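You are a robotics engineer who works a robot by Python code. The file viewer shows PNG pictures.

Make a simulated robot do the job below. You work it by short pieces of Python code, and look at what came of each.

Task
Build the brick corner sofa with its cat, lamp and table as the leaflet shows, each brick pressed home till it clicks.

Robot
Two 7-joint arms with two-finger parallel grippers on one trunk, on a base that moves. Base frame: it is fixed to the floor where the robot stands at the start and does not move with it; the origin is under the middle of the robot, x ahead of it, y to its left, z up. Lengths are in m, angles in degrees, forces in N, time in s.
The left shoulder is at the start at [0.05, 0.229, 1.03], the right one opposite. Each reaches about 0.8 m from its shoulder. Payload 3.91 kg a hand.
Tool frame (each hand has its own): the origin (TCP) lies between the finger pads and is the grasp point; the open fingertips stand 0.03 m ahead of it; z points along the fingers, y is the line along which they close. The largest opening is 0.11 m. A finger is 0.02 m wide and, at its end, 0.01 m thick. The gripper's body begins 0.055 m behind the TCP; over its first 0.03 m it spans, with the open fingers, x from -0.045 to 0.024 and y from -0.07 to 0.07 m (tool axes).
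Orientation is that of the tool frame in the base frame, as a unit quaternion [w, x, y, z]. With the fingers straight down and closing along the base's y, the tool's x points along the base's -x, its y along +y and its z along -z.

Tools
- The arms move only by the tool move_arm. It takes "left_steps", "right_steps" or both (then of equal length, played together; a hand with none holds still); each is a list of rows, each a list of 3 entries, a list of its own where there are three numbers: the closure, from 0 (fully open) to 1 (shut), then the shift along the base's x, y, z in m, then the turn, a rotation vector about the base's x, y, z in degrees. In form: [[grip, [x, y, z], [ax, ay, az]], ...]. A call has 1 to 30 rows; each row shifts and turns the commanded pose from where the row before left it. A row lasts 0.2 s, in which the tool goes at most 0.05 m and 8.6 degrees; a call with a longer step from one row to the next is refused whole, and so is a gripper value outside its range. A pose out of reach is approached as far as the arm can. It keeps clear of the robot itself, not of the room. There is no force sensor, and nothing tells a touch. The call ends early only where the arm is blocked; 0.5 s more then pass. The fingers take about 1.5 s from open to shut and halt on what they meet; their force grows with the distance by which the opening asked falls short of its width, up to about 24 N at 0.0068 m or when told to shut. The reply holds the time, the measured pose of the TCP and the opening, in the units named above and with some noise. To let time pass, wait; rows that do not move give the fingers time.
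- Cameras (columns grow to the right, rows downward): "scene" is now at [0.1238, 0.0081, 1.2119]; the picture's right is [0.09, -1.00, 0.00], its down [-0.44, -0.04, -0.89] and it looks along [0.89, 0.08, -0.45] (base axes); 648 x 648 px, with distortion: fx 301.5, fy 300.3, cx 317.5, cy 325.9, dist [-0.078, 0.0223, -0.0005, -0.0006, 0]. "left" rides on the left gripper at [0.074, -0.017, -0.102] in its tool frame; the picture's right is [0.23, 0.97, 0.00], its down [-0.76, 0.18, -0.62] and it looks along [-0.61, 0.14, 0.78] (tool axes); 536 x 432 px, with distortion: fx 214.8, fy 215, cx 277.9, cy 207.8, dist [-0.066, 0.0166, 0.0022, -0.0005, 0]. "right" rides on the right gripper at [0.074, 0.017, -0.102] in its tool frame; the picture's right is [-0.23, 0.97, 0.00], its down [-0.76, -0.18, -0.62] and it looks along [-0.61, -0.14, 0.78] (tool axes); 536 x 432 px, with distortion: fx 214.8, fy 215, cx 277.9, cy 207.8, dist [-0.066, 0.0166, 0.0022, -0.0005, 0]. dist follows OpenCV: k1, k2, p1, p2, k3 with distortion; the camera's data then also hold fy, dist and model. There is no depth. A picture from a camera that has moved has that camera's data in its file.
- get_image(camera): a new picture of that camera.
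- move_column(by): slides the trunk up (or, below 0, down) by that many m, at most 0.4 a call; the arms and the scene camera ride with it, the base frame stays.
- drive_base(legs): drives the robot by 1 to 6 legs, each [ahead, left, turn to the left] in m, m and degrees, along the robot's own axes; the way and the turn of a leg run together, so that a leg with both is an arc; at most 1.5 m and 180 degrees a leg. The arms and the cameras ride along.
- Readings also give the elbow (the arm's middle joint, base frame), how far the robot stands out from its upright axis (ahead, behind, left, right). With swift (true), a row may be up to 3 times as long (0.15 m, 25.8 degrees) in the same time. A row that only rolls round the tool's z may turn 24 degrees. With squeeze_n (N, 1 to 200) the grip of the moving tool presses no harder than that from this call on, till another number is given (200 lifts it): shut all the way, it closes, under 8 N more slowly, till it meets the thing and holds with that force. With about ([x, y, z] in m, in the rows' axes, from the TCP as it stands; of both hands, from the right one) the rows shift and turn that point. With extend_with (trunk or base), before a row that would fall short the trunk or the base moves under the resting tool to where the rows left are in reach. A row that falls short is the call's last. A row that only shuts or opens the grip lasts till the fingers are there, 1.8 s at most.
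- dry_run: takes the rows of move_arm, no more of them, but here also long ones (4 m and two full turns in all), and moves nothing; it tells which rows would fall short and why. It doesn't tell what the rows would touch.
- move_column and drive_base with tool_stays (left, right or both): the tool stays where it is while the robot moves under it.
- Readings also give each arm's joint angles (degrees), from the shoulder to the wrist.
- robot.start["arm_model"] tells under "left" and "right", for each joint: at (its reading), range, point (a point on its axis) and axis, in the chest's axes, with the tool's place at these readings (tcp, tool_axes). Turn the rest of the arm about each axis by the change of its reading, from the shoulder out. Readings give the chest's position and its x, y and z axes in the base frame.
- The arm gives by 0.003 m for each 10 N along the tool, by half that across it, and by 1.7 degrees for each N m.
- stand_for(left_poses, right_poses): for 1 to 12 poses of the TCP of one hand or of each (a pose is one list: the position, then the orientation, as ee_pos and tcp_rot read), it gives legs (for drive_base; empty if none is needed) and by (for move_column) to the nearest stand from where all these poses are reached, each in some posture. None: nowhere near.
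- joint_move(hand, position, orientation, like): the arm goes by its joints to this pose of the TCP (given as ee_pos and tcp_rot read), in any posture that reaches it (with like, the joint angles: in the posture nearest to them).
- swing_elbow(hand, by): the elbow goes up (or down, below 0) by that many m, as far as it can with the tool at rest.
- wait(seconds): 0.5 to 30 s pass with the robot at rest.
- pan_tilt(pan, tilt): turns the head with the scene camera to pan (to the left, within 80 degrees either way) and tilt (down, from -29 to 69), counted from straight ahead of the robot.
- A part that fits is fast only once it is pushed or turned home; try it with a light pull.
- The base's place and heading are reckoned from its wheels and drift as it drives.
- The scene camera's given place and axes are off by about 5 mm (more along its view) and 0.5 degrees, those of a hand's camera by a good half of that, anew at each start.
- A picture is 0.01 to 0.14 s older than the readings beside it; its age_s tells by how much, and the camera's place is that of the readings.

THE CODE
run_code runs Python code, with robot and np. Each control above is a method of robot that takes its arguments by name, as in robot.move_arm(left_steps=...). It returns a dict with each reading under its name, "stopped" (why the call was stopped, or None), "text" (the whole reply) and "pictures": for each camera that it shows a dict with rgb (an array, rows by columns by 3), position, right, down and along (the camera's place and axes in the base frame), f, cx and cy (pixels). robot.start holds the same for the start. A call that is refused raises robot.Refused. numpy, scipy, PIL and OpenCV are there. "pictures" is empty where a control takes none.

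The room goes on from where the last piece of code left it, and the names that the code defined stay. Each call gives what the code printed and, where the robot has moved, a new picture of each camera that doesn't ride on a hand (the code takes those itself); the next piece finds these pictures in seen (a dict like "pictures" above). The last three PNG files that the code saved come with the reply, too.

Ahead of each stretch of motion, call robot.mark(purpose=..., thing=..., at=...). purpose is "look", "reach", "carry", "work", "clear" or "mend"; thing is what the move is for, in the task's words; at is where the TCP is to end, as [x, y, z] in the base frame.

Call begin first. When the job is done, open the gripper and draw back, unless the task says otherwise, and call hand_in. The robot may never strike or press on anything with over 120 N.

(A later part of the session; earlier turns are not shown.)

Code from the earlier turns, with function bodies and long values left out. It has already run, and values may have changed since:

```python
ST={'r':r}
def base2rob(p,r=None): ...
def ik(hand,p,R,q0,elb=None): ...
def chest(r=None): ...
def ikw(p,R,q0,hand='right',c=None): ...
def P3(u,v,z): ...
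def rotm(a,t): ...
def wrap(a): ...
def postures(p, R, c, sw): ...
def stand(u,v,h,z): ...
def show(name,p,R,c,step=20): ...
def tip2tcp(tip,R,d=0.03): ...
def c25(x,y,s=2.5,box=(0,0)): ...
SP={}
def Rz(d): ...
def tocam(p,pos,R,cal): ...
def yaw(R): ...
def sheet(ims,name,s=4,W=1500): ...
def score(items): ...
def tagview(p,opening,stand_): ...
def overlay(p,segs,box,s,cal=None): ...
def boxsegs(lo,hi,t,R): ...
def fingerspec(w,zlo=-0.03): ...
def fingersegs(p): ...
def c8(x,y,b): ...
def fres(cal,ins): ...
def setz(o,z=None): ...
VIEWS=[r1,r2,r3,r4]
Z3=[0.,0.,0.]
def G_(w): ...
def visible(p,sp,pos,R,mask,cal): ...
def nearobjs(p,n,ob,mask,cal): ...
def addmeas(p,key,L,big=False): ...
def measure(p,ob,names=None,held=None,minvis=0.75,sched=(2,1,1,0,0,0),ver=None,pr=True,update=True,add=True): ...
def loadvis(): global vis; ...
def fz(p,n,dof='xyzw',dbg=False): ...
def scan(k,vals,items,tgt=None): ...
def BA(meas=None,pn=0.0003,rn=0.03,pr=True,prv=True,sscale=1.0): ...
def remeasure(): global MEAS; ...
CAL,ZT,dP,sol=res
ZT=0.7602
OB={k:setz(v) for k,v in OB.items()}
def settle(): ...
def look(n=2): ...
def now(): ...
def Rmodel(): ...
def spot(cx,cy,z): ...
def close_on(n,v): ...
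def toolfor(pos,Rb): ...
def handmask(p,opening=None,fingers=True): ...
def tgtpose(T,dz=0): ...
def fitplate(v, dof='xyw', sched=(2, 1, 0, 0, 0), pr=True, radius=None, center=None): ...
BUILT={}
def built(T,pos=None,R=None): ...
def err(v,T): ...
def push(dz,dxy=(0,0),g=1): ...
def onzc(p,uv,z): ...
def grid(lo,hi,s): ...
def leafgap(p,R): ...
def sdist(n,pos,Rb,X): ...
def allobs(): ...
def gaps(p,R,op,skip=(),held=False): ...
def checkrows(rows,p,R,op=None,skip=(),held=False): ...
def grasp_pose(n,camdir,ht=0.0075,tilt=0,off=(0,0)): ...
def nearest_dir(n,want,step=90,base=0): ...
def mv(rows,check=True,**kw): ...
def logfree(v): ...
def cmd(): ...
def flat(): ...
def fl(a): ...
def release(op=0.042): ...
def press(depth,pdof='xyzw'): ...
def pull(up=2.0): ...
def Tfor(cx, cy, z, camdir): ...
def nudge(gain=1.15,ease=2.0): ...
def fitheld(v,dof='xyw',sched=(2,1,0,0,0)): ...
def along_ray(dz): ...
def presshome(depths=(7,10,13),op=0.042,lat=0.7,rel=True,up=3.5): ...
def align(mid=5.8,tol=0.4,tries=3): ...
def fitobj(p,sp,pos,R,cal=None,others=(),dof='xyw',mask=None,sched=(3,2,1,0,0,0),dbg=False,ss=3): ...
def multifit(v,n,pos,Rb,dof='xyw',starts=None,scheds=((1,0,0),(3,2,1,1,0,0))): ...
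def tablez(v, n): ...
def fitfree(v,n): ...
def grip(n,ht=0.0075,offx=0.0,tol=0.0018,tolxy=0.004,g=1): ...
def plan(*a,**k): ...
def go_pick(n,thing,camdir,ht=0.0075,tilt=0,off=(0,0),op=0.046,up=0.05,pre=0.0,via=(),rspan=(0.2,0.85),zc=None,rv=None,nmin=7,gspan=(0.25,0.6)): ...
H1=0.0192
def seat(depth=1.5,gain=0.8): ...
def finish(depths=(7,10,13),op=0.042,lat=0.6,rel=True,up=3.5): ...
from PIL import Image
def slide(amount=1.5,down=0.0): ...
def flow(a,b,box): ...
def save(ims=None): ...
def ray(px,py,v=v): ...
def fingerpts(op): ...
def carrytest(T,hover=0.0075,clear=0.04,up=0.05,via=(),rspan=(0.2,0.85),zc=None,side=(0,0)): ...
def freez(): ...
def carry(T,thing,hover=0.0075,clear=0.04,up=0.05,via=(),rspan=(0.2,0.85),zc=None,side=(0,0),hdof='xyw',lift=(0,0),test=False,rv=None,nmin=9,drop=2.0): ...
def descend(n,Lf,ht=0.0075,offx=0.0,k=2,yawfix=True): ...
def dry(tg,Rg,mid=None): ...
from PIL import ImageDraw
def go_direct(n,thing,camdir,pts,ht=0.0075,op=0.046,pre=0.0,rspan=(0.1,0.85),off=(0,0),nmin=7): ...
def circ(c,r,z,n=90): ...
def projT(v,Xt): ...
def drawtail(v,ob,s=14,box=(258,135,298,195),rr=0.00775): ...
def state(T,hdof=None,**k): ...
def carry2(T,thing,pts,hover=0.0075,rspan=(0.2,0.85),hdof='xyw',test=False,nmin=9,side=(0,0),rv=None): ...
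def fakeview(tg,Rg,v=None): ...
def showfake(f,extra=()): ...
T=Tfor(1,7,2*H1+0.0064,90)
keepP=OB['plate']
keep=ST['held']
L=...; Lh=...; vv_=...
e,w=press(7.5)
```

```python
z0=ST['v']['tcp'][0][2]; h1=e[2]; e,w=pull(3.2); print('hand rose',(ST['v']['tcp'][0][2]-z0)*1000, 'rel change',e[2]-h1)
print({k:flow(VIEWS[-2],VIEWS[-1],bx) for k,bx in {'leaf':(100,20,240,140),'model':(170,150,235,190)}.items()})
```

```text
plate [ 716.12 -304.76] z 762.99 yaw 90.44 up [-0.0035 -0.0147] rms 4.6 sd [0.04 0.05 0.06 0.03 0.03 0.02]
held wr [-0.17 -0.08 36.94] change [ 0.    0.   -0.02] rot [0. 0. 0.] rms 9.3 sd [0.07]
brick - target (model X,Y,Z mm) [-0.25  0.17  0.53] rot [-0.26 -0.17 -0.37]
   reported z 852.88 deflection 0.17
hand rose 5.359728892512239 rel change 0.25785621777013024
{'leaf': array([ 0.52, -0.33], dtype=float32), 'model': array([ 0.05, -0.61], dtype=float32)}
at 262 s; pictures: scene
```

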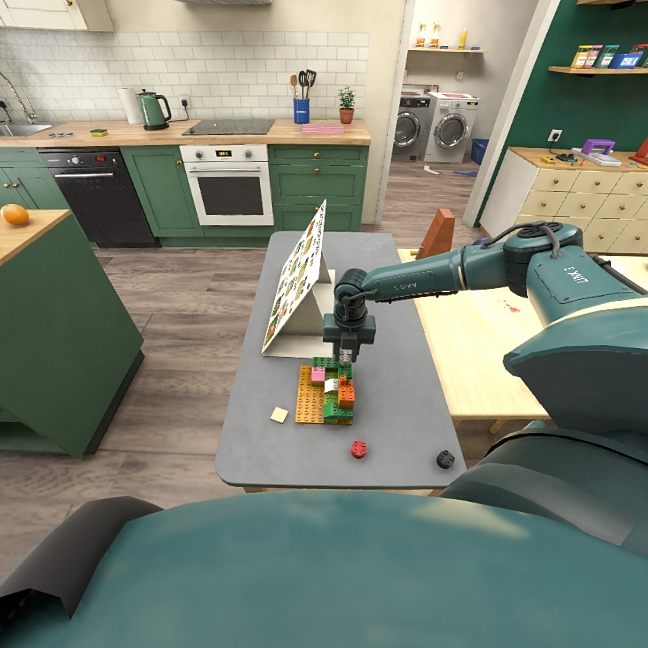

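```python
release(0.042)
p,R=cmd(); cd=nearest_dir('rr',85,step=90); print(cd-22)
v=go_pick('rr','red round brick',cd,op=0.046,zc=p[2]+0.048,via=(P3(0.80,-0.33,p[2]+0.05),P3(0.80,-0.40,p[2]+0.045)),rspan=(0.25,0.85),nmin=9)
Lf=fitfree(v,'rr'); tb=tablez(v,'rr')
sheet(ST['ims']+[Lf['img']],'im0.png')
Image.fromarray(np.asarray(v['rgb']).astype(np.uint8)).resize((1072,864),Image.BICUBIC).save('a.png')
```

```text
plate [ 714.66 -304.65] z 760.83 yaw 90.46 up [-0. -0.] rms 4.8 sd [0.02 0.03 0.04 0.02]
83.4
fingers at grasp [(7.5, 'table'), (44.9, 'g24b'), (45.8, 'gs')] leaflet (0.1990424822635465, 1)
rows 11 least gap (5.2, 'wr', 0) leaflet [0.022 4.    0.   ]
t 265.5 uv [ 0.7924 -0.4429] z 0.7978 camdir 105.44 zax [-0.0016  0.0012 -1.    ] open 0.0464 q [60.0, 59.4, -113.3, 117.5, -132.4, 57.5, 114.2] elb [ 1.0308 -0.3873] 1.1622
landed [-1.3  -0.96 -0.31]
   meas-cmd [-4.93  0.14 -0.28  0.14  0.03  0.14]
rr moved by [-1.2 -0.3] -0.1 rms 3.4
rr free z 761.35 +- 0.19 rms 3.6 in tool [ 0.7   0.43 36.05] yaw off -0.16
table z by []
at 266 s; pictures: scene, im0.png, a.png
```

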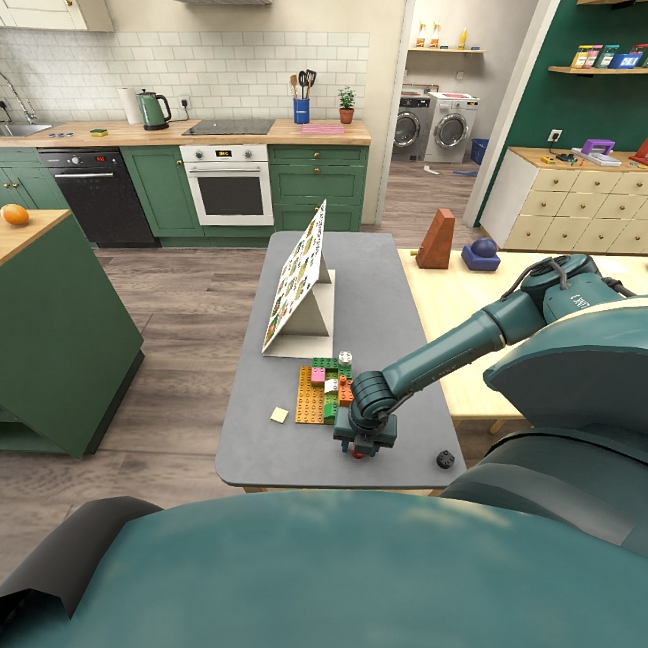

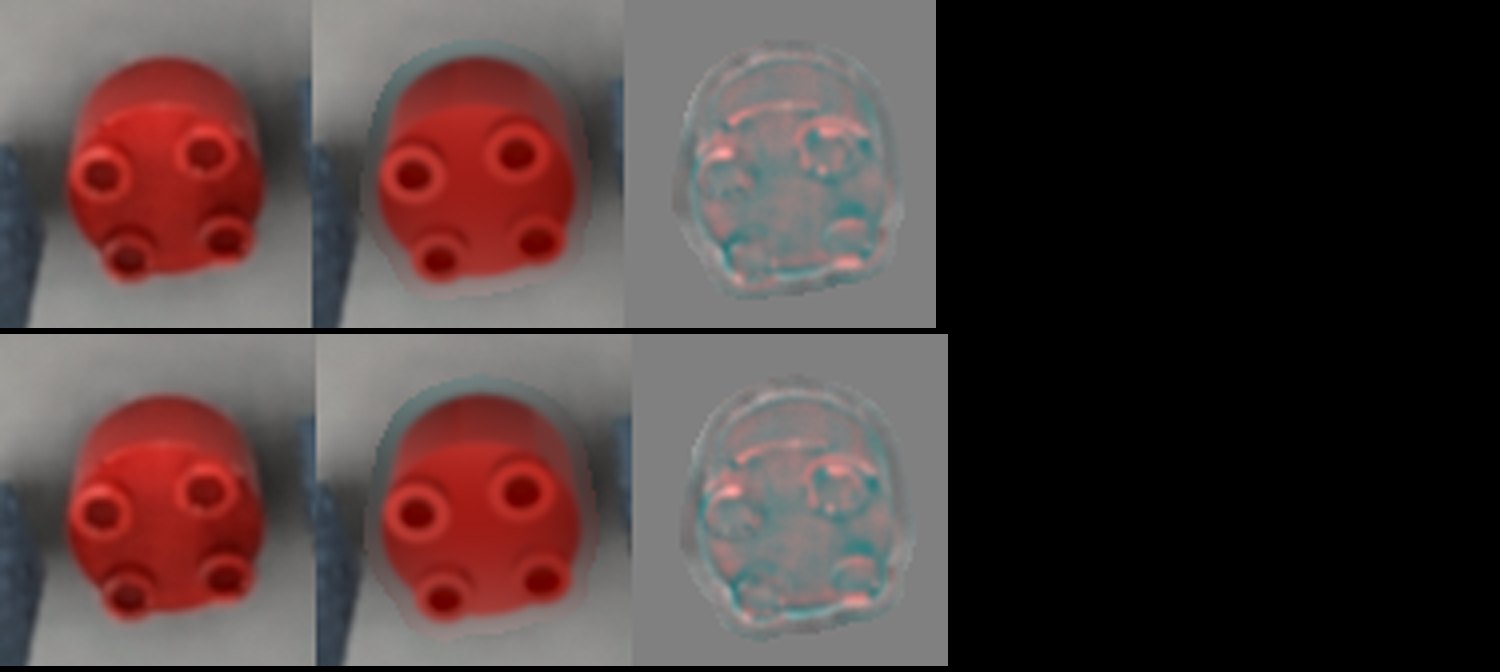

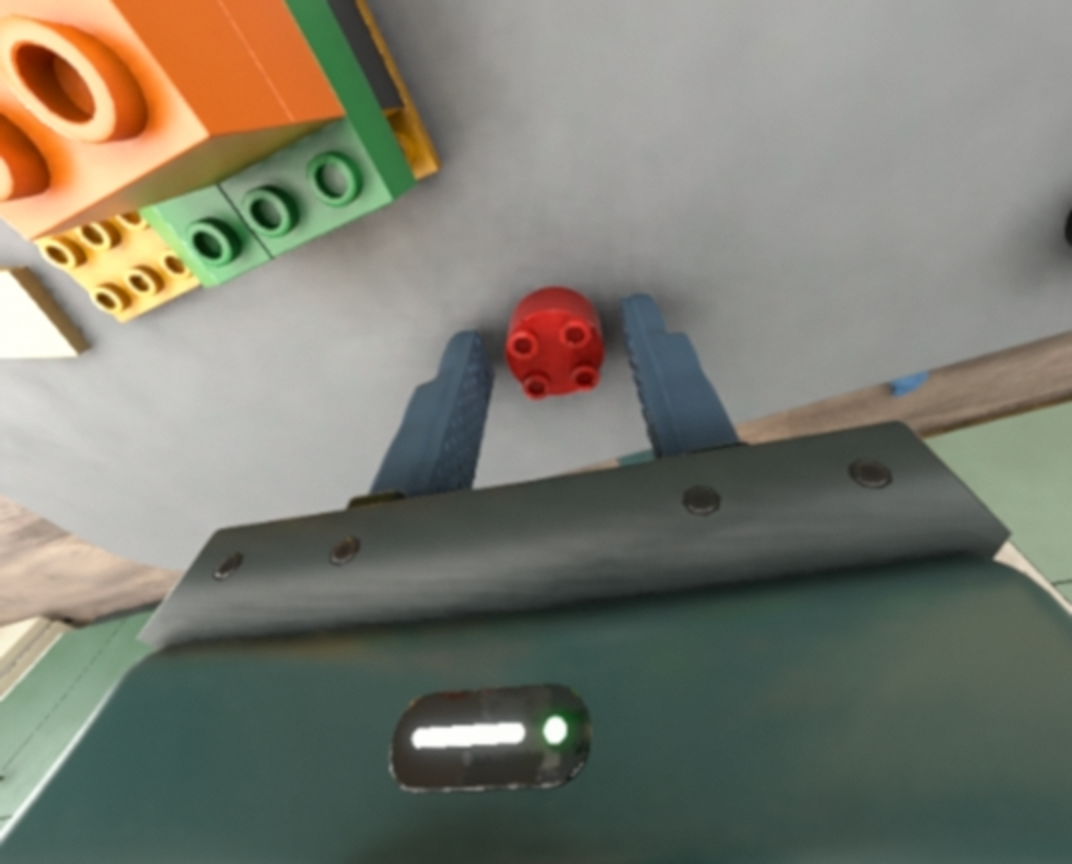

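```python
keepP=OB['plate']
for k in range(2): L=fitplate(v,'xyzw',sched=(3,2,1,0,0,0)); OB['plate']=(L['pos'],L['R'])
t,R=v['tcp']; print('table in tool',(t[2]-L['pos'][2])*1000); zt=L['pos'][2]; save([L['img']])
grip('rr',tol=0.0025)
n,ob,Ro=ST['held']; ST['v']=v; ST['T']=T=Tfor(1,7,3*H1+0.0064,90); print(T)
p,R=cmd(); tg=tgtpose(T)[0]; zh=ZT+0.103+0.037
pts=[p+[0,0,0.06],P3(0.80,-0.40,zh),P3(0.795,-0.30,zh),np.r_[tg[:2],tg[2]+0.03]]
rows=carry2(T,'red round brick',pts,test=True,rspan=(0.3,0.8),nmin=10)
```

```text
plate [ 714.7  -305.68] z 760.63 yaw 90.8 up [-0.  0.] rms 6.8 sd [0.02 0.01 0.02 0.01]
plate [ 714.71 -305.71] z 760.65 yaw 90.79 up [-0.  0.] rms 6.8 sd [0.02 0.01 0.02 0.01]
table in tool 36.74968869222739
rr free z 761.34 +- 0.19 rms 3.6 in tool [ 0.7   0.43 36.05] yaw off -0.16
table z by []
table z used 761.34
opening 0.0304
held [ 0.67  0.   36.05]
(1, 7, 0.064, 90)
camdir 90.9 fingers at target [(3.7, 'wr'), (21.6, 'gp'), (27.7, 'g26')] opened [(7.8, 'wr'), (22.8, 'gp'), (27.7, 'g26')] leaflet (0.023901063710080397, 4)
[(10.7, 'table', 196), (38.8, 'table', 186), (40.0, 'g24b', 167), (22.2, 'o22', 144), (18.2, 'o22', 118), (17.4, 'o22', 97), (21.9, 'o11', 76), (27.4, 'wr', 42), (13.1, 'wr', 25), (3.7, 'wr', 26)]
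every row is in reach
at 266 s; pictures: scene, im0.png
```

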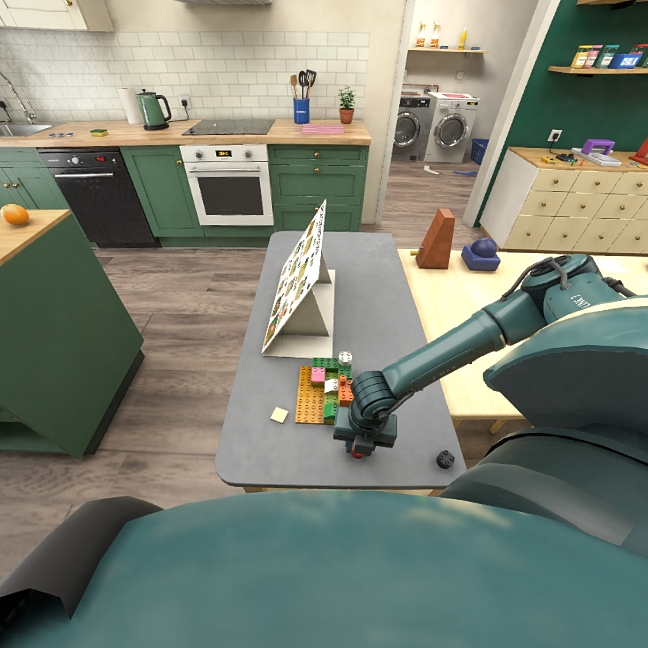

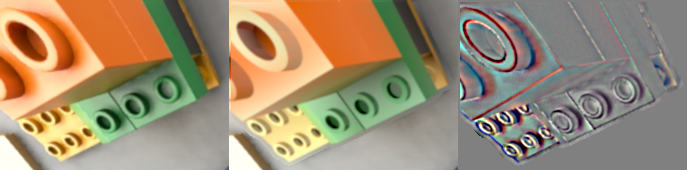

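```python
along_ray(-0.0007); print(ST['held'][1]*1000)
carry2(T,'red round brick',pts,rspan=(0.3,0.8),nmin=10)
freez(); save()
```

```text
brick - target (model X,Y,Z mm) [203.17  27.36 -69.96] rot [-0.   -0.   -7.31]
[ 0.278  -0.1002 36.7528]
camdir 90.9 fingers at target [(4.1, 'wr'), (22.3, 'gp'), (28.4, 'g26')] opened [(8.3, 'wr'), (23.4, 'gp'), (28.4, 'g26')] leaflet (0.02396912879802779, 4)
[(10.0, 'table', 196), (38.1, 'table', 186), (39.8, 'g24b', 167), (22.1, 'o22', 144), (17.5, 'o22', 118), (16.7, 'o22', 97), (21.2, 'o11', 77), (26.8, 'wr', 42), (13.0, 'wr', 25), (3.7, 'wr', 27)]
t 268.7 uv [ 0.7614 -0.2401] z 0.8757 camdir 112.75 zax [ 0.0017  0.0061 -1.    ] open 0.0304 q [75.9, 56.1, -104.4, 88.2, -98.2, 63.8, 67.5] elb [ 1.0012 -0.3605] 1.2
plate [ 714.15 -304.64] z 759.27 yaw 90.36 up [-0. -0.] rms 5.7 sd [0.03 0.03 0.06 0.02]
held rr [ 0.56 -0.   36.76] change [0.28 0.1  0.  ] rot [-0.   -0.   -0.02] rms 4.7 sd [0.04 0.03 0.22]
brick - target (model X,Y,Z mm) [-0.32 -0.37  9.33] rot [0.06 0.34 0.22]
   reported z 875.75 deflection 0.89
   meas-cmd [-4.48  1.22  0.93  0.27  0.23 -0.25]
held rr [ 0.22 -0.11 37.49] change [-0.35 -0.11  0.73] rot [ 0.    0.   -0.06] rms 4.7 sd [0.04 0.1  0.2  0.22]
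brick - target (model X,Y,Z mm) [ 0.02 -0.47  8.59] rot [0.06 0.34 0.16]
at 269 s; pictures: scene, im0.png, im1.png
```

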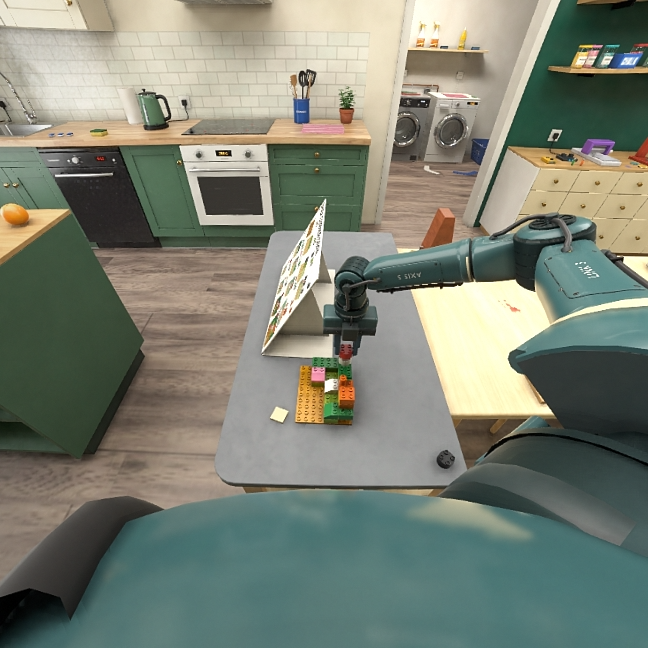

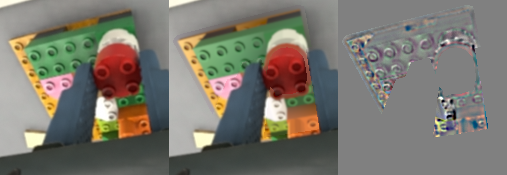

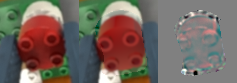

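```python
along_ray(-0.0005)
keepP=OB['plate']; e6,w6=state(T,pdof='xyzabw',sched=(1,0,0,0)); OB['plate']=keepP; flat(); e4,w4=state(T)
ST['e']=((e4+e6)/2,w4)
robot.mark(purpose='work',thing=ST['thing'],at=fl(tgtpose(ST['T'])[0]))
e,w=seat()
```

```text
brick - target (model X,Y,Z mm) [-0.05 -0.44  8.83] rot [0.06 0.34 0.22]
plate [ 714.18 -304.51] z 759.2 yaw 90.37 up [ 0.0014 -0.0024] rms 5.4 sd [0.04 0.05 0.06 0.03 0.03 0.02]
brick - target (model X,Y,Z mm) [-0.12 -0.49  8.74] rot [0.08 0.18 0.22]
   reported z 875.75 deflection 0.89
plate [ 714.15 -304.62] z 759.32 yaw 90.35 up [ 0. -0.] rms 6.0 sd [0.03 0.03 0.06 0.02]
brick - target (model X,Y,Z mm) [-0.03 -0.45  8.77] rot [0.06 0.34 0.24]
   reported z 875.75 deflection 0.89
plate [ 715.36 -305.06] z 760.22 yaw 90.62 up [0. 0.] rms 5.1 sd [0.02 0.03 0.05 0.02]
brick - target (model X,Y,Z mm) [-0.34 -0.09  3.83] rot [0.09 0.21 0.08]
   reported z 871.7 deflection 4.1
   seat cmd [0.06 0.37] got [-0.27  0.38 -4.93] chest [0.9836, -0.483, 1.2517]
at 269 s; pictures: scene
```

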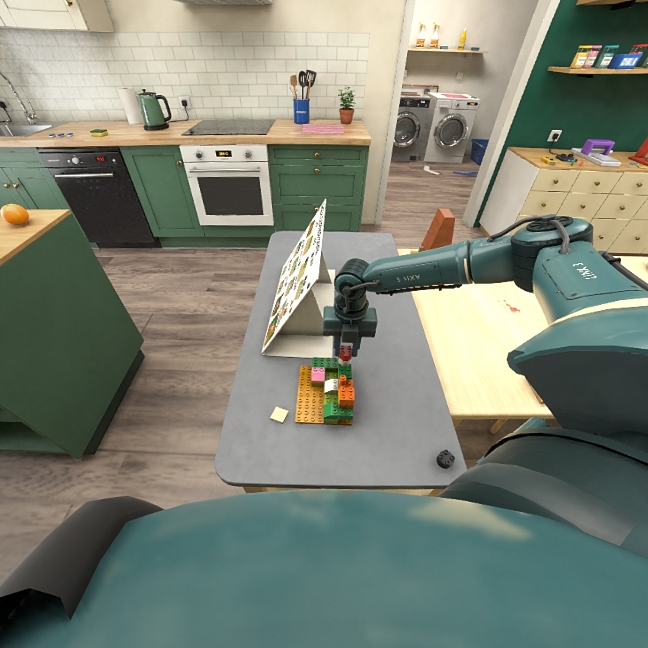

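```python
ok=presshome(depths=(7.5,10),up=3.0); print(ok)
```

```text
plate [ 715.43 -305.3 ] z 759.27 yaw 90.66 up [0. 0.] rms 4.7 sd [0.02 0.03 0.05 0.02]
held rr [ 0.28 -0.07 36.81] change [ 0.    0.   -0.44] rot [0. 0. 0.] rms 4.3 sd [0.06]
brick - target (model X,Y,Z mm) [-0.41 -0.1   0.69] rot [ 0.14  0.27 -0.04]
   reported z 867.6 deflection 9.01
plate [ 715.58 -305.24] z 759.28 yaw 90.78 up [-0.0009 -0.0025] rms 4.6 sd [0.04 0.05 0.05 0.03 0.03 0.02]
held rr [ 0.28 -0.07 36.83] change [ 0.    0.   -0.42] rot [0. 0. 0.] rms 4.0 sd [0.06]
brick - target (model X,Y,Z mm) [-0.37 -0.03  0.54] rot [ 0.02  0.19 -0.03]
   reported z 867.68 deflection -1.42
hand rose 0.07
HOLDS
plate [ 716.39 -305.51] z 759.67 yaw 90.68 up [-0. -0.] rms 4.5 sd [0.02 0.02 0.04 0.02]
True
at 272 s; pictures: scene
```

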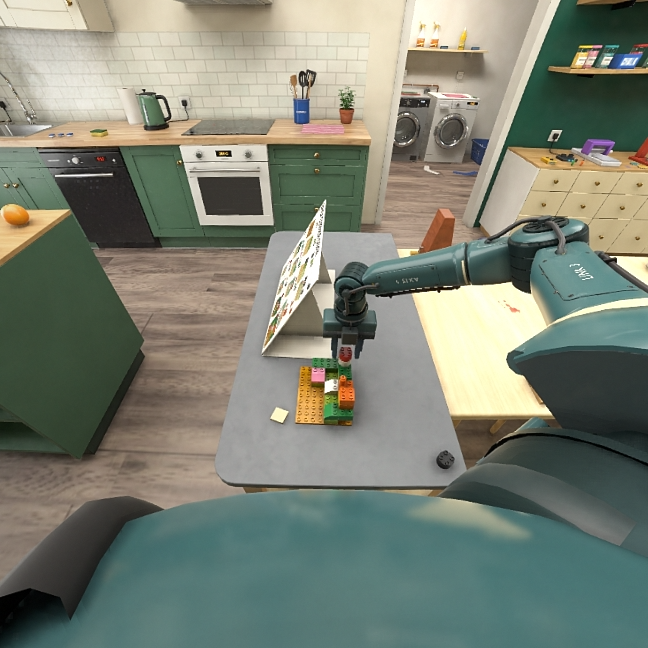

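```python
Image.fromarray(np.clip(ST['v']['f32'],0,255).astype(np.uint8)).resize((1072,864),Image.BICUBIC).save('a.png')
bx={'leafcorner':(150,20,230,100),'model':(175,140,235,185),'rr':(262,155,295,195)}
for a,b in [(-4,-3),(-3,-2),(-2,-1)]:
    out={}
    for k,b_ in bx.items():
        try: out[k]=flow(VIEWS[a],VIEWS[b],b_)
        except Exception: out[k]=None
    print(a,b,out)
v=look(4); L=fitplate(v,'xyzabw',sched=(1,0,0,0)); OB['plate']=(L['pos'],L['R'])
b,Rb=built(BUILT['rr']); m=handmask(v); o2=allobs()
for dof in ('xyzw','z'):
    Lr=fitobj(v,SP['rr'],b,Rb,cal=CAL,others=nearobjs(v,'rr',o2,m,CAL),mask=m,dof=dof,sched=(1,0,0,0),dbg=True); print(dof,Rmodel().inv().apply(Lr['pos']-b)*1000,Lr['rms'])
flat(); sheet([L['img'],Lr['img']],'im0.png',s=3)
```

```text
-4 -3 {'leafcorner': array([-0.69,  0.9 ], dtype=float32), 'model': array([-0.96,  1.89], dtype=float32), 'rr': array([-0.06,  0.06], dtype=float32)}
-3 -2 {'leafcorner': array([ 0.3 , -0.15], dtype=float32), 'model': array([-0.02, -0.08], dtype=float32), 'rr': array([0.02, 0.03], dtype=float32)}
-2 -1 {'leafcorner': array([-0.61,  0.75], dtype=float32), 'model': array([-0.75,  1.24], dtype=float32), 'rr': array([0.29, 1.92], dtype=float32)}
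plate [ 716.57 -305.45] z 759.8 yaw 90.72 up [-0.0021 -0.0008] rms 4.3 sd [0.03 0.04 0.04 0.02 0.02 0.02]
xyzw [-0.0597  0.0066  0.1908] 4.0906795595082
z [0.     0.0001 0.0527] 4.145288887374694
at 272 s; pictures: a.png, im0.png
```

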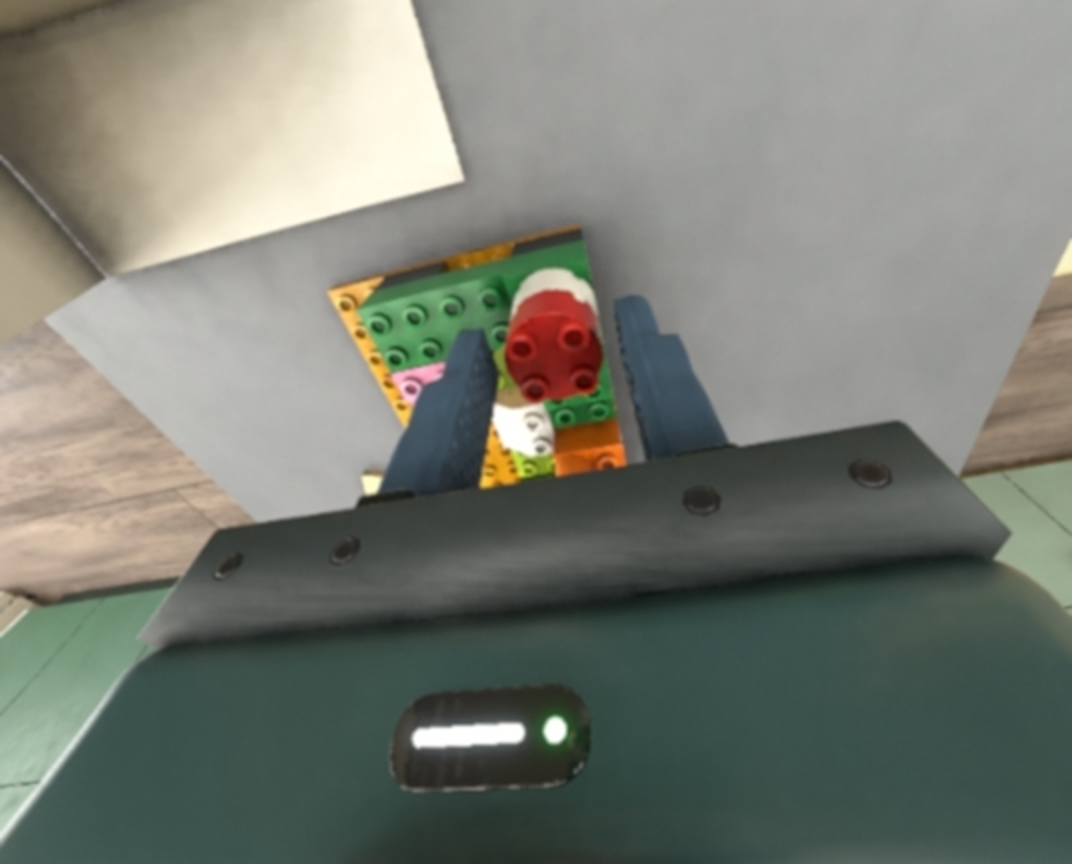

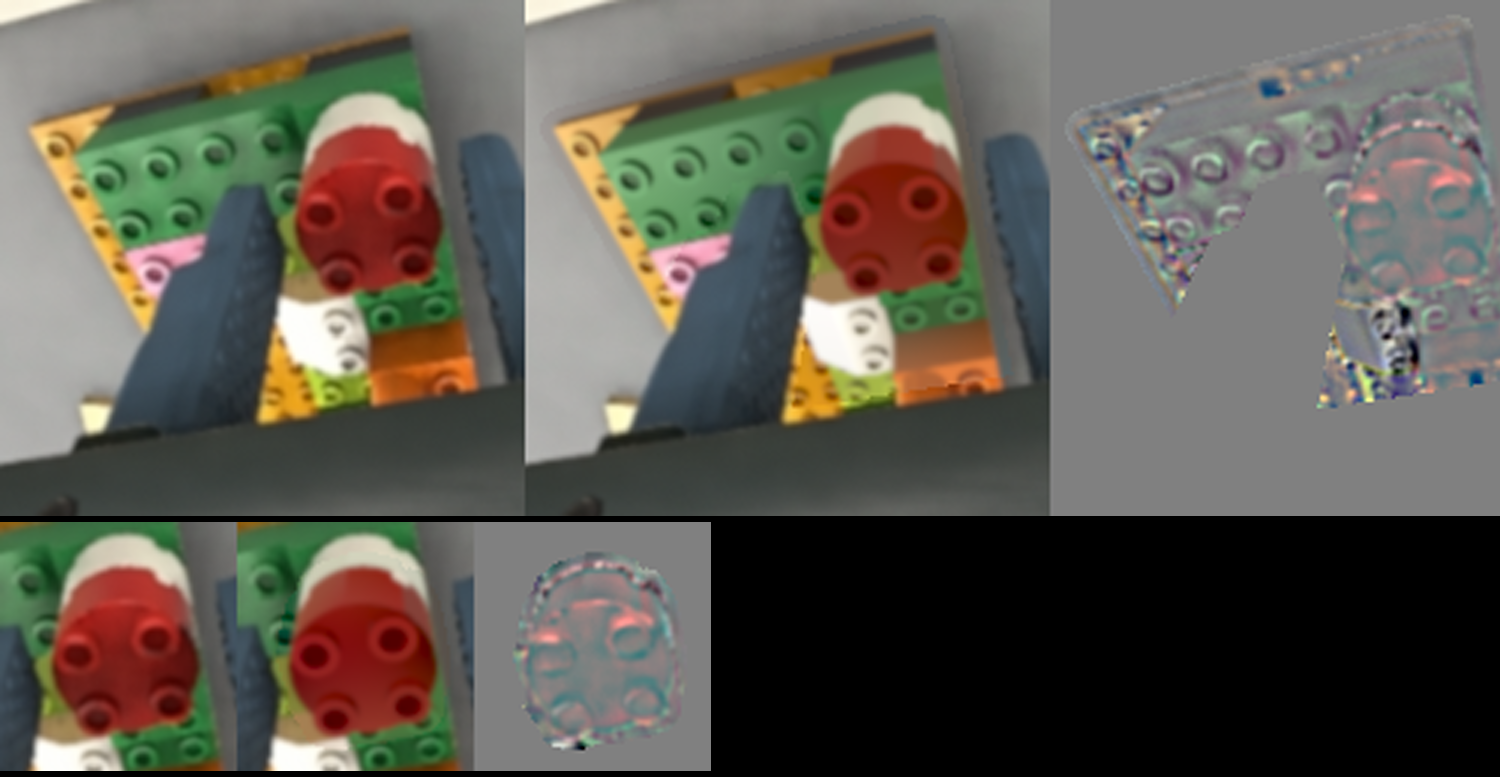

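```python
cd=nearest_dir('kr',129,step=90); print(cd-22)
v=go_pick('kr','black round brick',cd,op=0.048,up=0.035,rspan=(0.3,0.85),nmin=9)
Lf=fitfree(v,'kr'); tb=tablez(v,'kr')
sheet(ST['ims']+[Lf['img']],'im0.png')
Image.fromarray(np.asarray(v['rgb']).astype(np.uint8)).resize((1072,864),Image.BICUBIC).save('a.png')
```

```text
129.3
fingers at grasp [(7.5, 'table')] leaflet (0.28624987942681335, 1)
rows 13 least gap (3.6, 'rr', 0) leaflet [0.025 4.    0.   ]
t 274.6 uv [ 0.9732 -0.4581] z 0.7983 camdir 151.29 zax [ 0.0014 -0.0024 -1.    ] open 0.0471 q [61.1, 88.8, -127.8, 120.8, -140.1, 38.4, 51.4] elb [ 1.1461 -0.467 ] 1.23
landed [-0.14 -0.36  0.46]
   meas-cmd [-4.02  0.65  0.5  -0.18 -0.04  0.01]
kr moved by [-0.5 -0.2] 0.3 rms 1.8
kr free z 758.47 +- 0.32 rms 1.6 in tool [-0.6  -0.43 39.69] yaw off 0.21
table z by []
at 275 s; pictures: scene, im0.png, a.png
```

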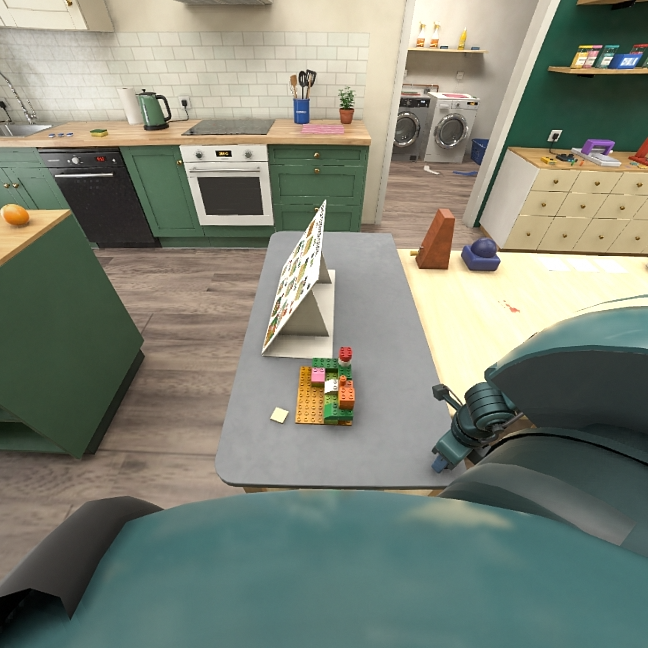

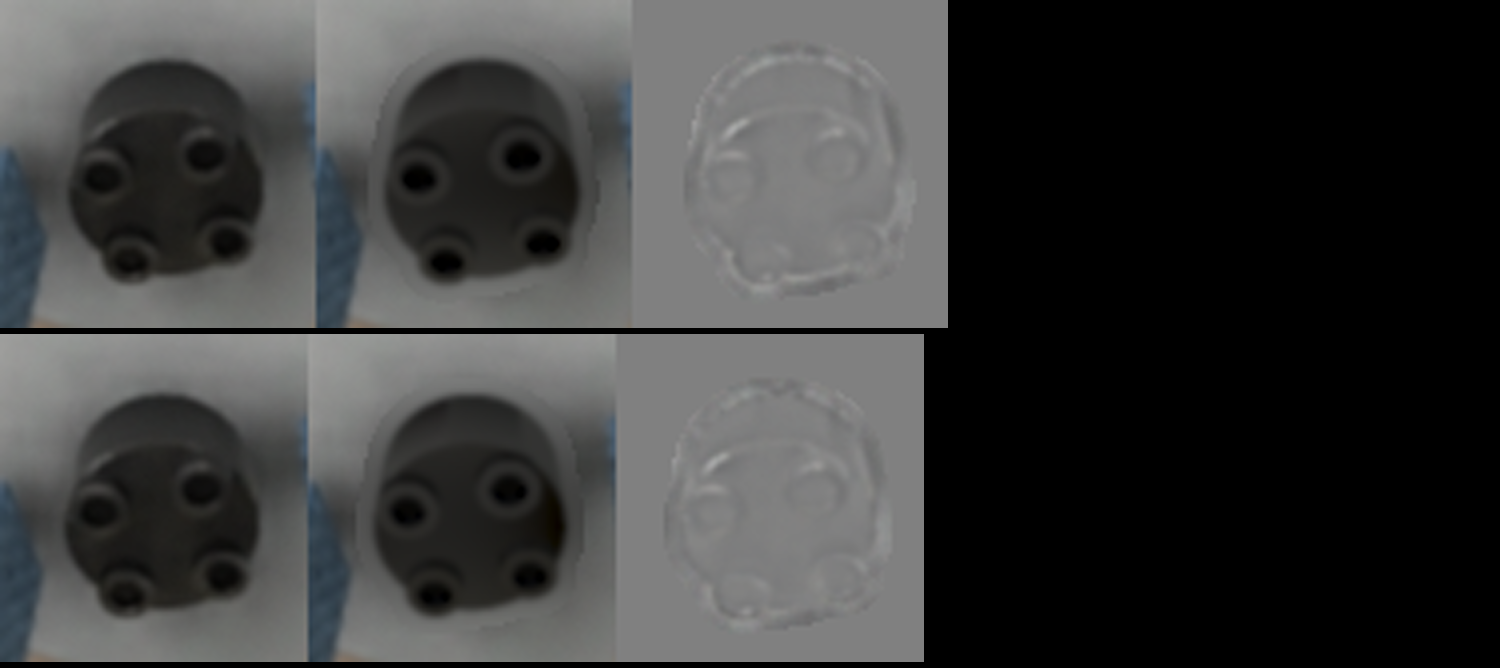

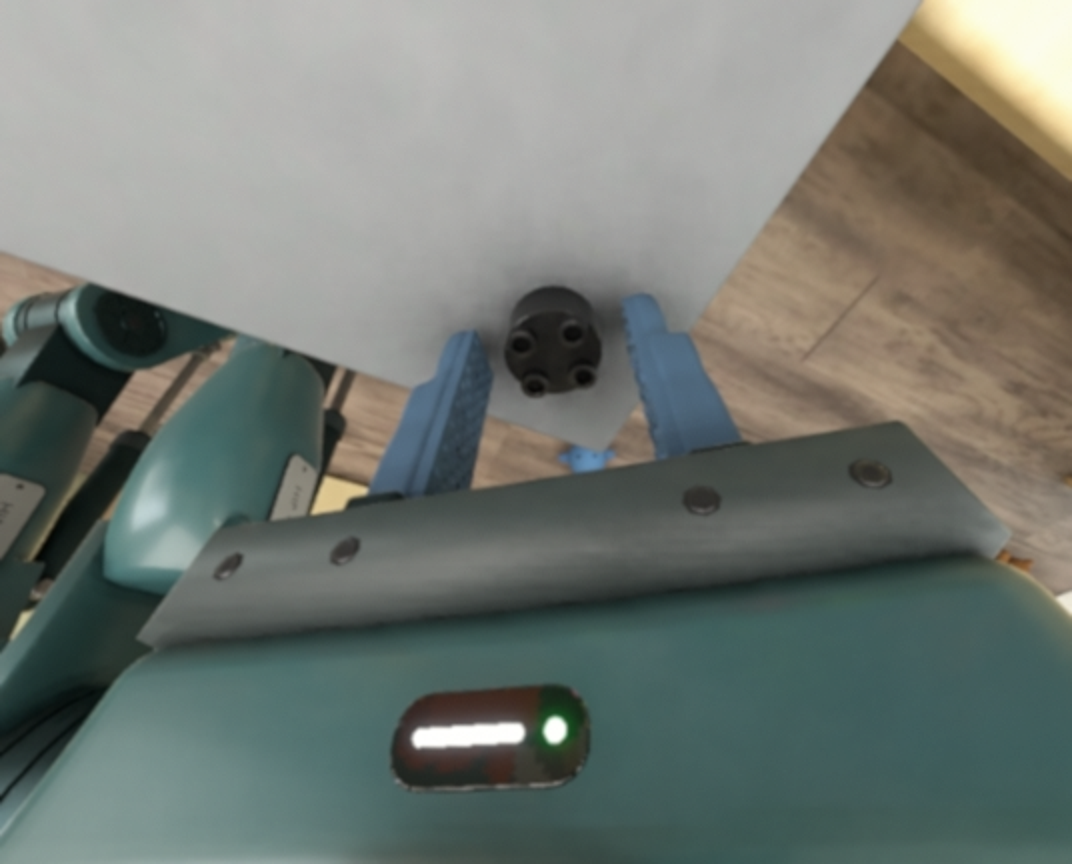

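```python
t,R=v['tcp']; L=multifit(v,'kr',np.r_[OB['kr'][0][:2],t[2]-0.038],OB['kr'][1],starts=[(0,0)],scheds=((1,0,0),))
ob=R.inv().apply(L['pos']-t); print(ob*1000); ob[1]=0
r=mv([[1,Z3,Z3]],check=False); print('opening',r['right_opening'])
ST['held']=('kr',ob,R.inv()*L['R']); OB.pop('kr')
v=look(4); ST['v']=v; h,Lh=fitheld(v,'xyw',sched=(1,0,0,0)); fitheld(v,'xzw',sched=(1,0,0,0))
T=Tfor(7,1,0,90); print(T); p,R=cmd(); tg=tgtpose(T)[0]
pts=[p+[0,0,0.04],P3(0.78,-0.435,0.858),P3(0.69,-0.40,0.858),np.r_[tg[:2],tg[2]+0.035]]
rows=carry2(T,'black round brick',pts,test=True,rspan=(0.15,0.7),nmin=10)
```

```text
[ 0.2796 -0.1922 37.9991]
opening 0.0306
held kr [ 0.08 -0.21 38.  ] change [-0.2  -0.21  0.  ] rot [0.   0.   0.45] rms 1.7 sd [0.03 0.03 0.3 ]
held kr [ 0.24  0.02 37.78] change [-0.04  0.02 -0.22] rot [-0.    0.    0.08] rms 1.8 sd [0.05 0.09 0.29]
(7, 1, 0, 90)
camdir 90.6 fingers at target [(4.2, 'plate'), (14.3, 'table'), (15.2, 'tile')] opened [(4.2, 'plate'), (13.1, 'tile'), (13.2, 'gs')] leaflet (0.036210122844200394, 1)
[(8.7, 'table', 283), (35.1, 'table', 270), (43.8, 'table', 242), (47.7, 'table', 215), (51.6, 'table', 191), (50.1, 'g24b', 168), (36.2, 'g24b', 146), (25.2, 'g24b', 124), (16.8, 'gs', 102), (19.1, 'gs', 72), (18.8, 'gs', 39), (13.1, 'plate', 31), (3.7, 'plate', 34)]
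every row is in reach
at 275 s; pictures: scene
```

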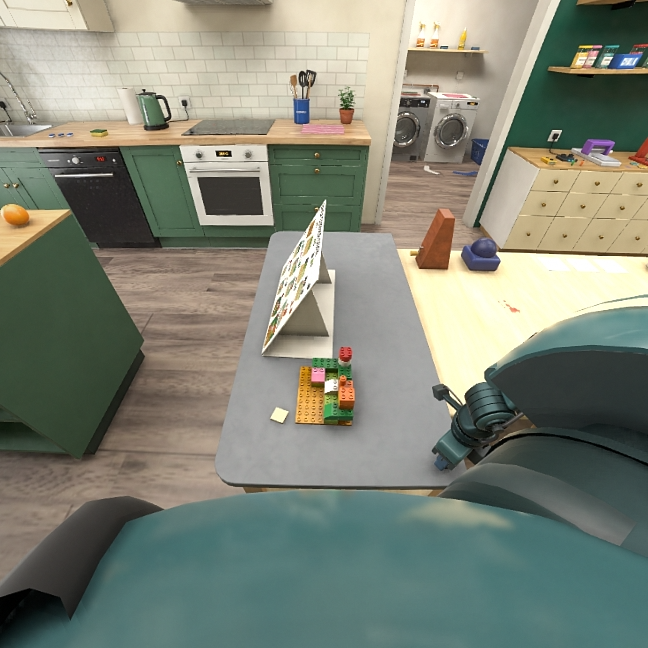

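```python
ST['T']=T; ST['held']=h; along_ray(0.0005); print(ST['held'][1]*1000)
pts=[p+[0,0,0.04],P3(0.78,-0.44,0.86),P3(0.68,-0.405,0.86),np.r_[tg[:2],tg[2]+0.035]]
carry2(T,'black round brick',pts,rspan=(0.15,0.7),nmin=10)
freez(); save()
```

```text
brick - target (model X,Y,Z mm) [123.82 303.39  -6.27] rot [ 0.02  0.02 39.29]
[ 0.3589 -0.1339 37.4987]
camdir 90.1 fingers at target [(3.7, 'plate'), (13.8, 'table'), (15.0, 'tile')] opened [(3.7, 'plate'), (12.9, 'tile'), (13.0, 'gs')] leaflet (0.03704242451640944, 1)
[(9.5, 'table', 283), (36.2, 'table', 269), (44.9, 'table', 241), (49.3, 'table', 214), (53.7, 'table', 189), (52.1, 'g24b', 167), (39.2, 'g24b', 146), (29.5, 'g24b', 124), (21.2, 'gs', 103), (23.8, 'gs', 73), (21.0, 'gs', 39), (13.3, 'plate', 31), (3.7, 'plate', 35)]
t 278.3 uv [ 0.6682 -0.3361] z 0.8117 camdir 112.17 zax [ 0.0027 -0.0067 -1.    ] open 0.0309 q [63.9, 41.0, -100.4, 89.7, -111.3, 63.4, 88.5] elb [ 0.9329 -0.3593] 1.1422
plate [ 716.04 -304.94] z 759.52 yaw 90.83 up [-0. -0.] rms 5.1 sd [0.   0.   0.01 0.  ]
held kr [ 0.45 -0.04 37.5 ] change [ 0.09  0.1  -0.  ] rot [ 0.   -0.    1.96] rms 2.9 sd [0.03 0.03 0.24]
brick - target (model X,Y,Z mm) [-1.2   1.31  7.79] rot [ 0.03 -0.05  2.06]
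   reported z 811.21 deflection -0.39
   meas-cmd [-3.92  2.75 -0.41  0.06  0.11  0.12]
held kr [-0.07 -0.12 38.37] change [-0.52 -0.08  0.88] rot [ 0.   -0.    0.02] rms 2.8 sd [0.03 0.08 0.14 0.23]
brick - target (model X,Y,Z mm) [-0.68  1.22  6.92] rot [ 0.03 -0.05  2.08]
at 278 s; pictures: scene, im0.png, im1.png
```

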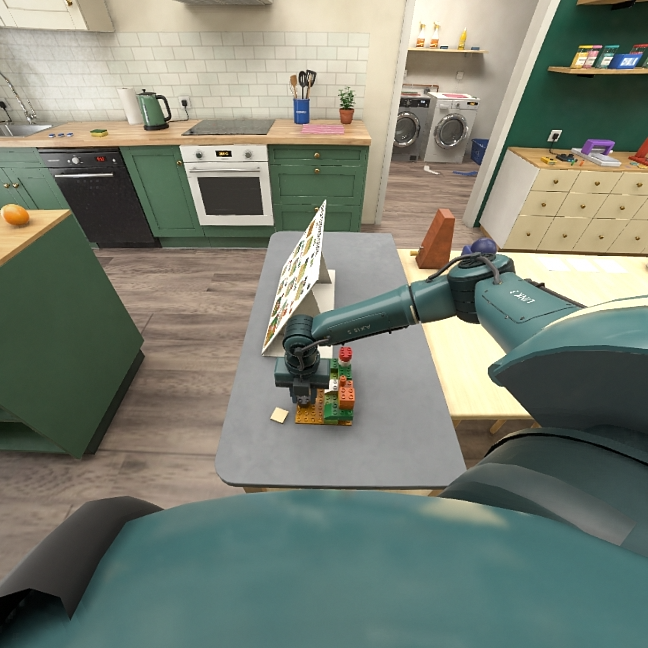

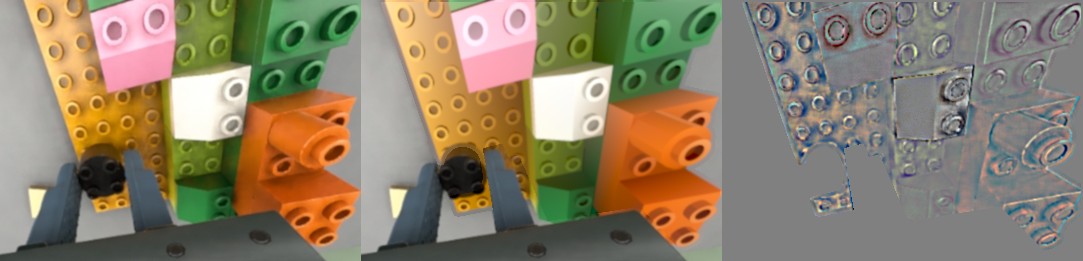

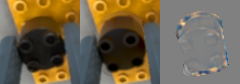

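```python
vg=v; vh=look(6); ST['v']=vh
def studs_overlay(v,held,s=12,box=(245,138,310,203),gain=3.0,studs=True):
    n,ob,Ro=held
    I=np.clip(v['f32'][box[1]:box[3],box[0]:box[2]]*gain-20,0,255).astype(np.uint8)
    im=Image.fromarray(I).resize(((box[2]-box[0])*s,(box[3]-box[1])*s),Image.BICUBIC); D=ImageDraw.Draw(im)
    C=[(circ((0,0),0.01575,0,60),'cyan'),(circ((0,0),0.01575,0.0192,60),'blue')]
    for a in (-.008,.008):
        for b in (-.008,.008): C+=[(circ((a,b),0.0048,0.023,24),'lime'),(circ((a,b),0.0029,0.023,16),'red')]
    for X,col in C:
        for a,b in (projT(v,Ro.apply(X)+ob)+0.5-box[:2])*s: D.ellipse([a-1.2,b-1.2,a+1.2,b+1.2],fill=col)
    return im
h0=('kr',ST['held'][1],h[2])
W=Image.new('RGB',(1560,780)); W.paste(studs_overlay(vg,h0),(0,0)); W.paste(studs_overlay(vh,h0),(780,0)); W.save('a.png')
```

```text
at 278 s; pictures: a.png
```

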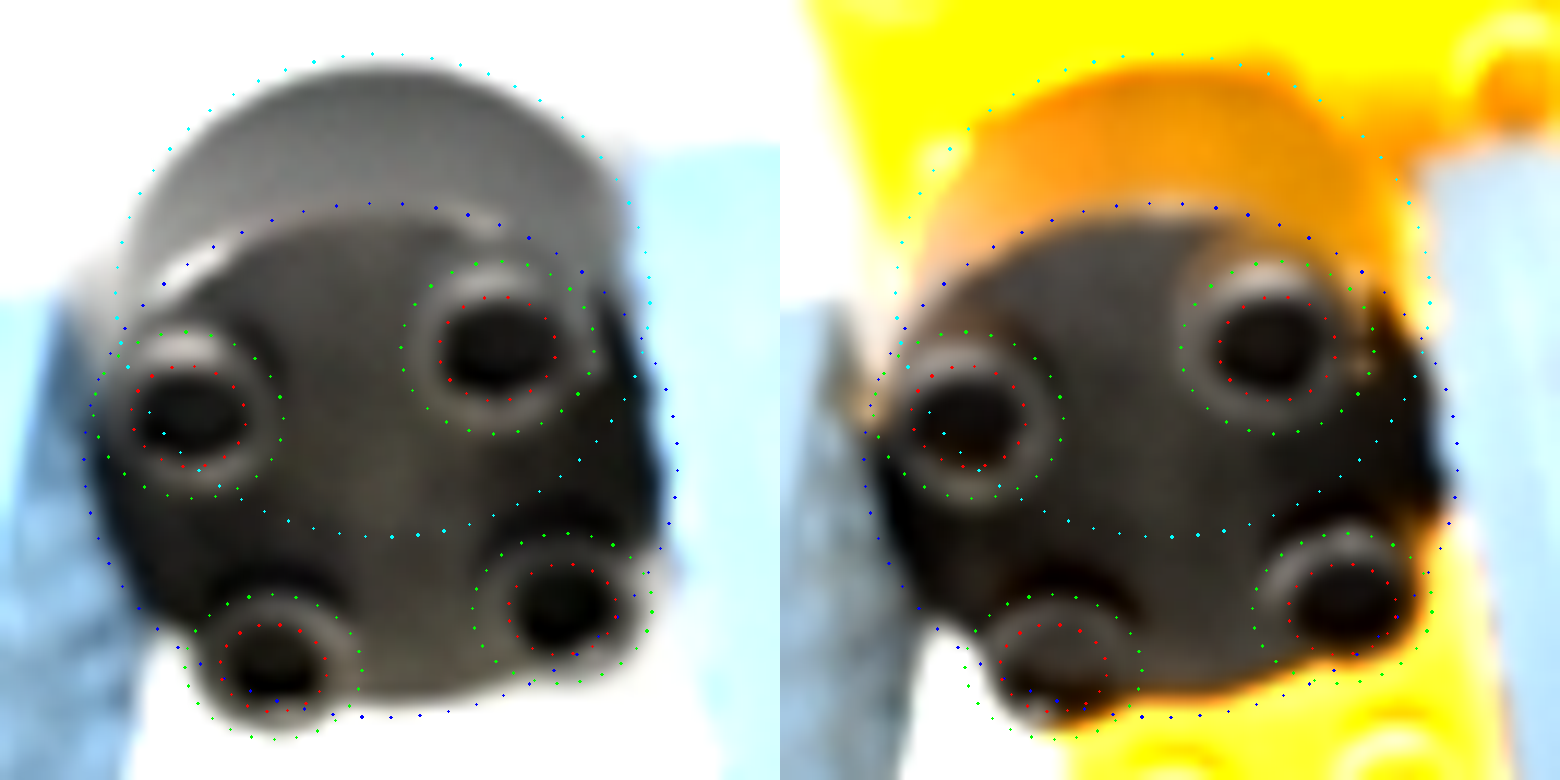

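```python
t,R=vh['tcp']; ST['held']=('kr',ST['held'][1],R.inv()*Rz(1.6)*R*h[2]); along_ray(-0.0002)
robot.mark(purpose='work',thing=ST['thing'],at=fl(tgtpose(ST['T'])[0]))
align(tol=1.3,tries=1)
e,w=seat()
```

```text
brick - target (model X,Y,Z mm) [-1.09  1.28  7.59] rot [ 0.03 -0.05  1.7 ]
plate [ 716.05 -305.24] z 760.86 yaw 90.85 up [-0. -0.] rms 4.8 sd [0.   0.   0.01 0.  ]
brick - target (model X,Y,Z mm) [-0.04 -0.27  5.75] rot [ 0.04  0.02 -0.1 ]
   reported z 810.72 deflection 0.99
   cmd [ 0.65 -1.13] -1.79 got [ 1.05 -1.55 -1.84]
plate [ 715.25 -306.26] z 760.21 yaw 90.79 up [ 0. -0.] rms 4.8 sd [0.   0.   0.01 0.  ]
brick - target (model X,Y,Z mm) [-0.35  0.01  3.21] rot [-0.06  0.12 -0.23]
   reported z 807.53 deflection 2.06
   seat cmd [0. 0.] got [-0.31  0.28 -2.54] chest [0.9842, -0.4817, 1.2542]
at 280 s; pictures: scene
```

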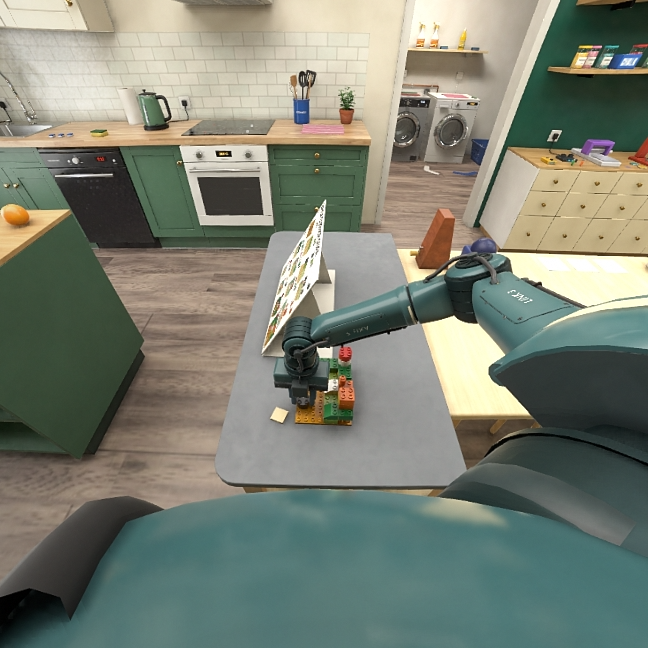

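```python
ok=presshome(depths=(7.5,10),up=3.5,rel=False); print(ok)
```

```text
plate [ 715.57 -306.01] z 761.52 yaw 90.86 up [ 0. -0.] rms 5.0 sd [0.   0.   0.01 0.  ]
held kr [ 0.33 -0.07 37.67] change [ 0.    0.   -0.03] rot [0. 0. 0.] rms 3.0 sd [0.05]
brick - target (model X,Y,Z mm) [-0.36  0.05  0.06] rot [ 0.14  0.18 -0.3 ]
   reported z 805.68 deflection 9.21
plate [ 714.69 -305.47] z 761.82 yaw 91.17 up [0.0026 0.0132] rms 4.6 sd [0.01 0.01 0.01 0.01 0.01 0.01]
held kr [ 0.33 -0.07 37.63] change [-0.   -0.   -0.07] rot [0. 0. 0.] rms 2.8 sd [0.04]
brick - target (model X,Y,Z mm) [-0.36 -0.    0.24] rot [ 0.33  0.5  -0.42]
   reported z 806.87 deflection -0.6
hand rose 1.19
HOLDS
True
at 281 s; pictures: scene
```

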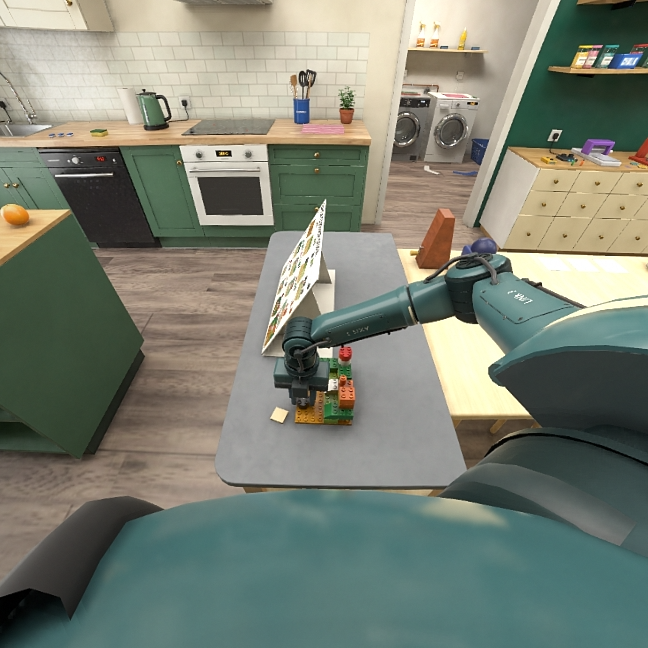

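```python
try: print({k:flow(VIEWS[-2],VIEWS[-1],b_) for k,b_ in {'tile':(198,182,222,222),'plate':(265,90,335,135)}.items()})
except Exception as ex: print('noflow')
release(0.042)
OB['tile']=(P3(0.6144,-0.3688,ZT),Rz(22-18.6))
cd=nearest_dir('tile',71,step=90); print(cd-22)
v=go_pick('tile','tan tile',cd,ht=0.0013,off=(-0.001,0),op=0.042,up=0.03,pre=0.007,rspan=(0.3,0.8),zc=cmd()[0][2]+0.032)
Lf=fitfree(v,'tile'); tb=tablez(v,'tile')
L=fitplate(v,'xyzw',sched=(2,1,0,0,0)); t,R=v['tcp']; print('table below tcp',(t[2]-L['pos'][2])*1000)
sheet([Lf['img'],L['img']],'im0.png',s=2)
Image.fromarray(np.asarray(v['rgb']).astype(np.uint8)).resize((1072,864),Image.BICUBIC).save('a.png')
```

```text
{'tile': array([ 0.83, -2.57], dtype=float32), 'plate': array([-0.21, -0.26], dtype=float32)}
plate [ 715.74 -306.24] z 759.92 yaw 91.2 up [-0. -0.] rms 4.3 sd [0.   0.   0.01 0.  ]
71.4
fingers at grasp [(1.3, 'table'), (6.3, 'plate'), (19.6, 'kr')] leaflet (0.06368233495953698, 1)
rows 7 least gap (4.7, 'kr', 1) leaflet [0.031 1.    1.   ]
t 283.7 uv [ 0.614  -0.3691] z 0.7985 camdir 93.4 zax [-0.0013 -0.0043 -1.    ] open 0.0426 q [62.3, 31.1, -99.7, 85.0, -113.5, 65.1, 113.0] elb [ 0.8836 -0.367 ] 1.1219
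landed [ 0.27 -0.57  8.82]
   meas-cmd [-3.7   0.56  1.71 -0.06  0.12  0.01]
tile moved by [-0.1 -1. ] -0.0 rms 3.2
tile free z 761.46 +- 0.08 rms 2.9 in tool [ 0.35  1.04 38.85] yaw off -0.15
table z by []
plate [ 715.12 -305.76] z 761.52 yaw 91.18 up [-0. -0.] rms 4.1 sd [0.01 0.01 0.02 0.01]
table below tcp 38.798376829755284
at 284 s; pictures: scene, im0.png, a.png
```

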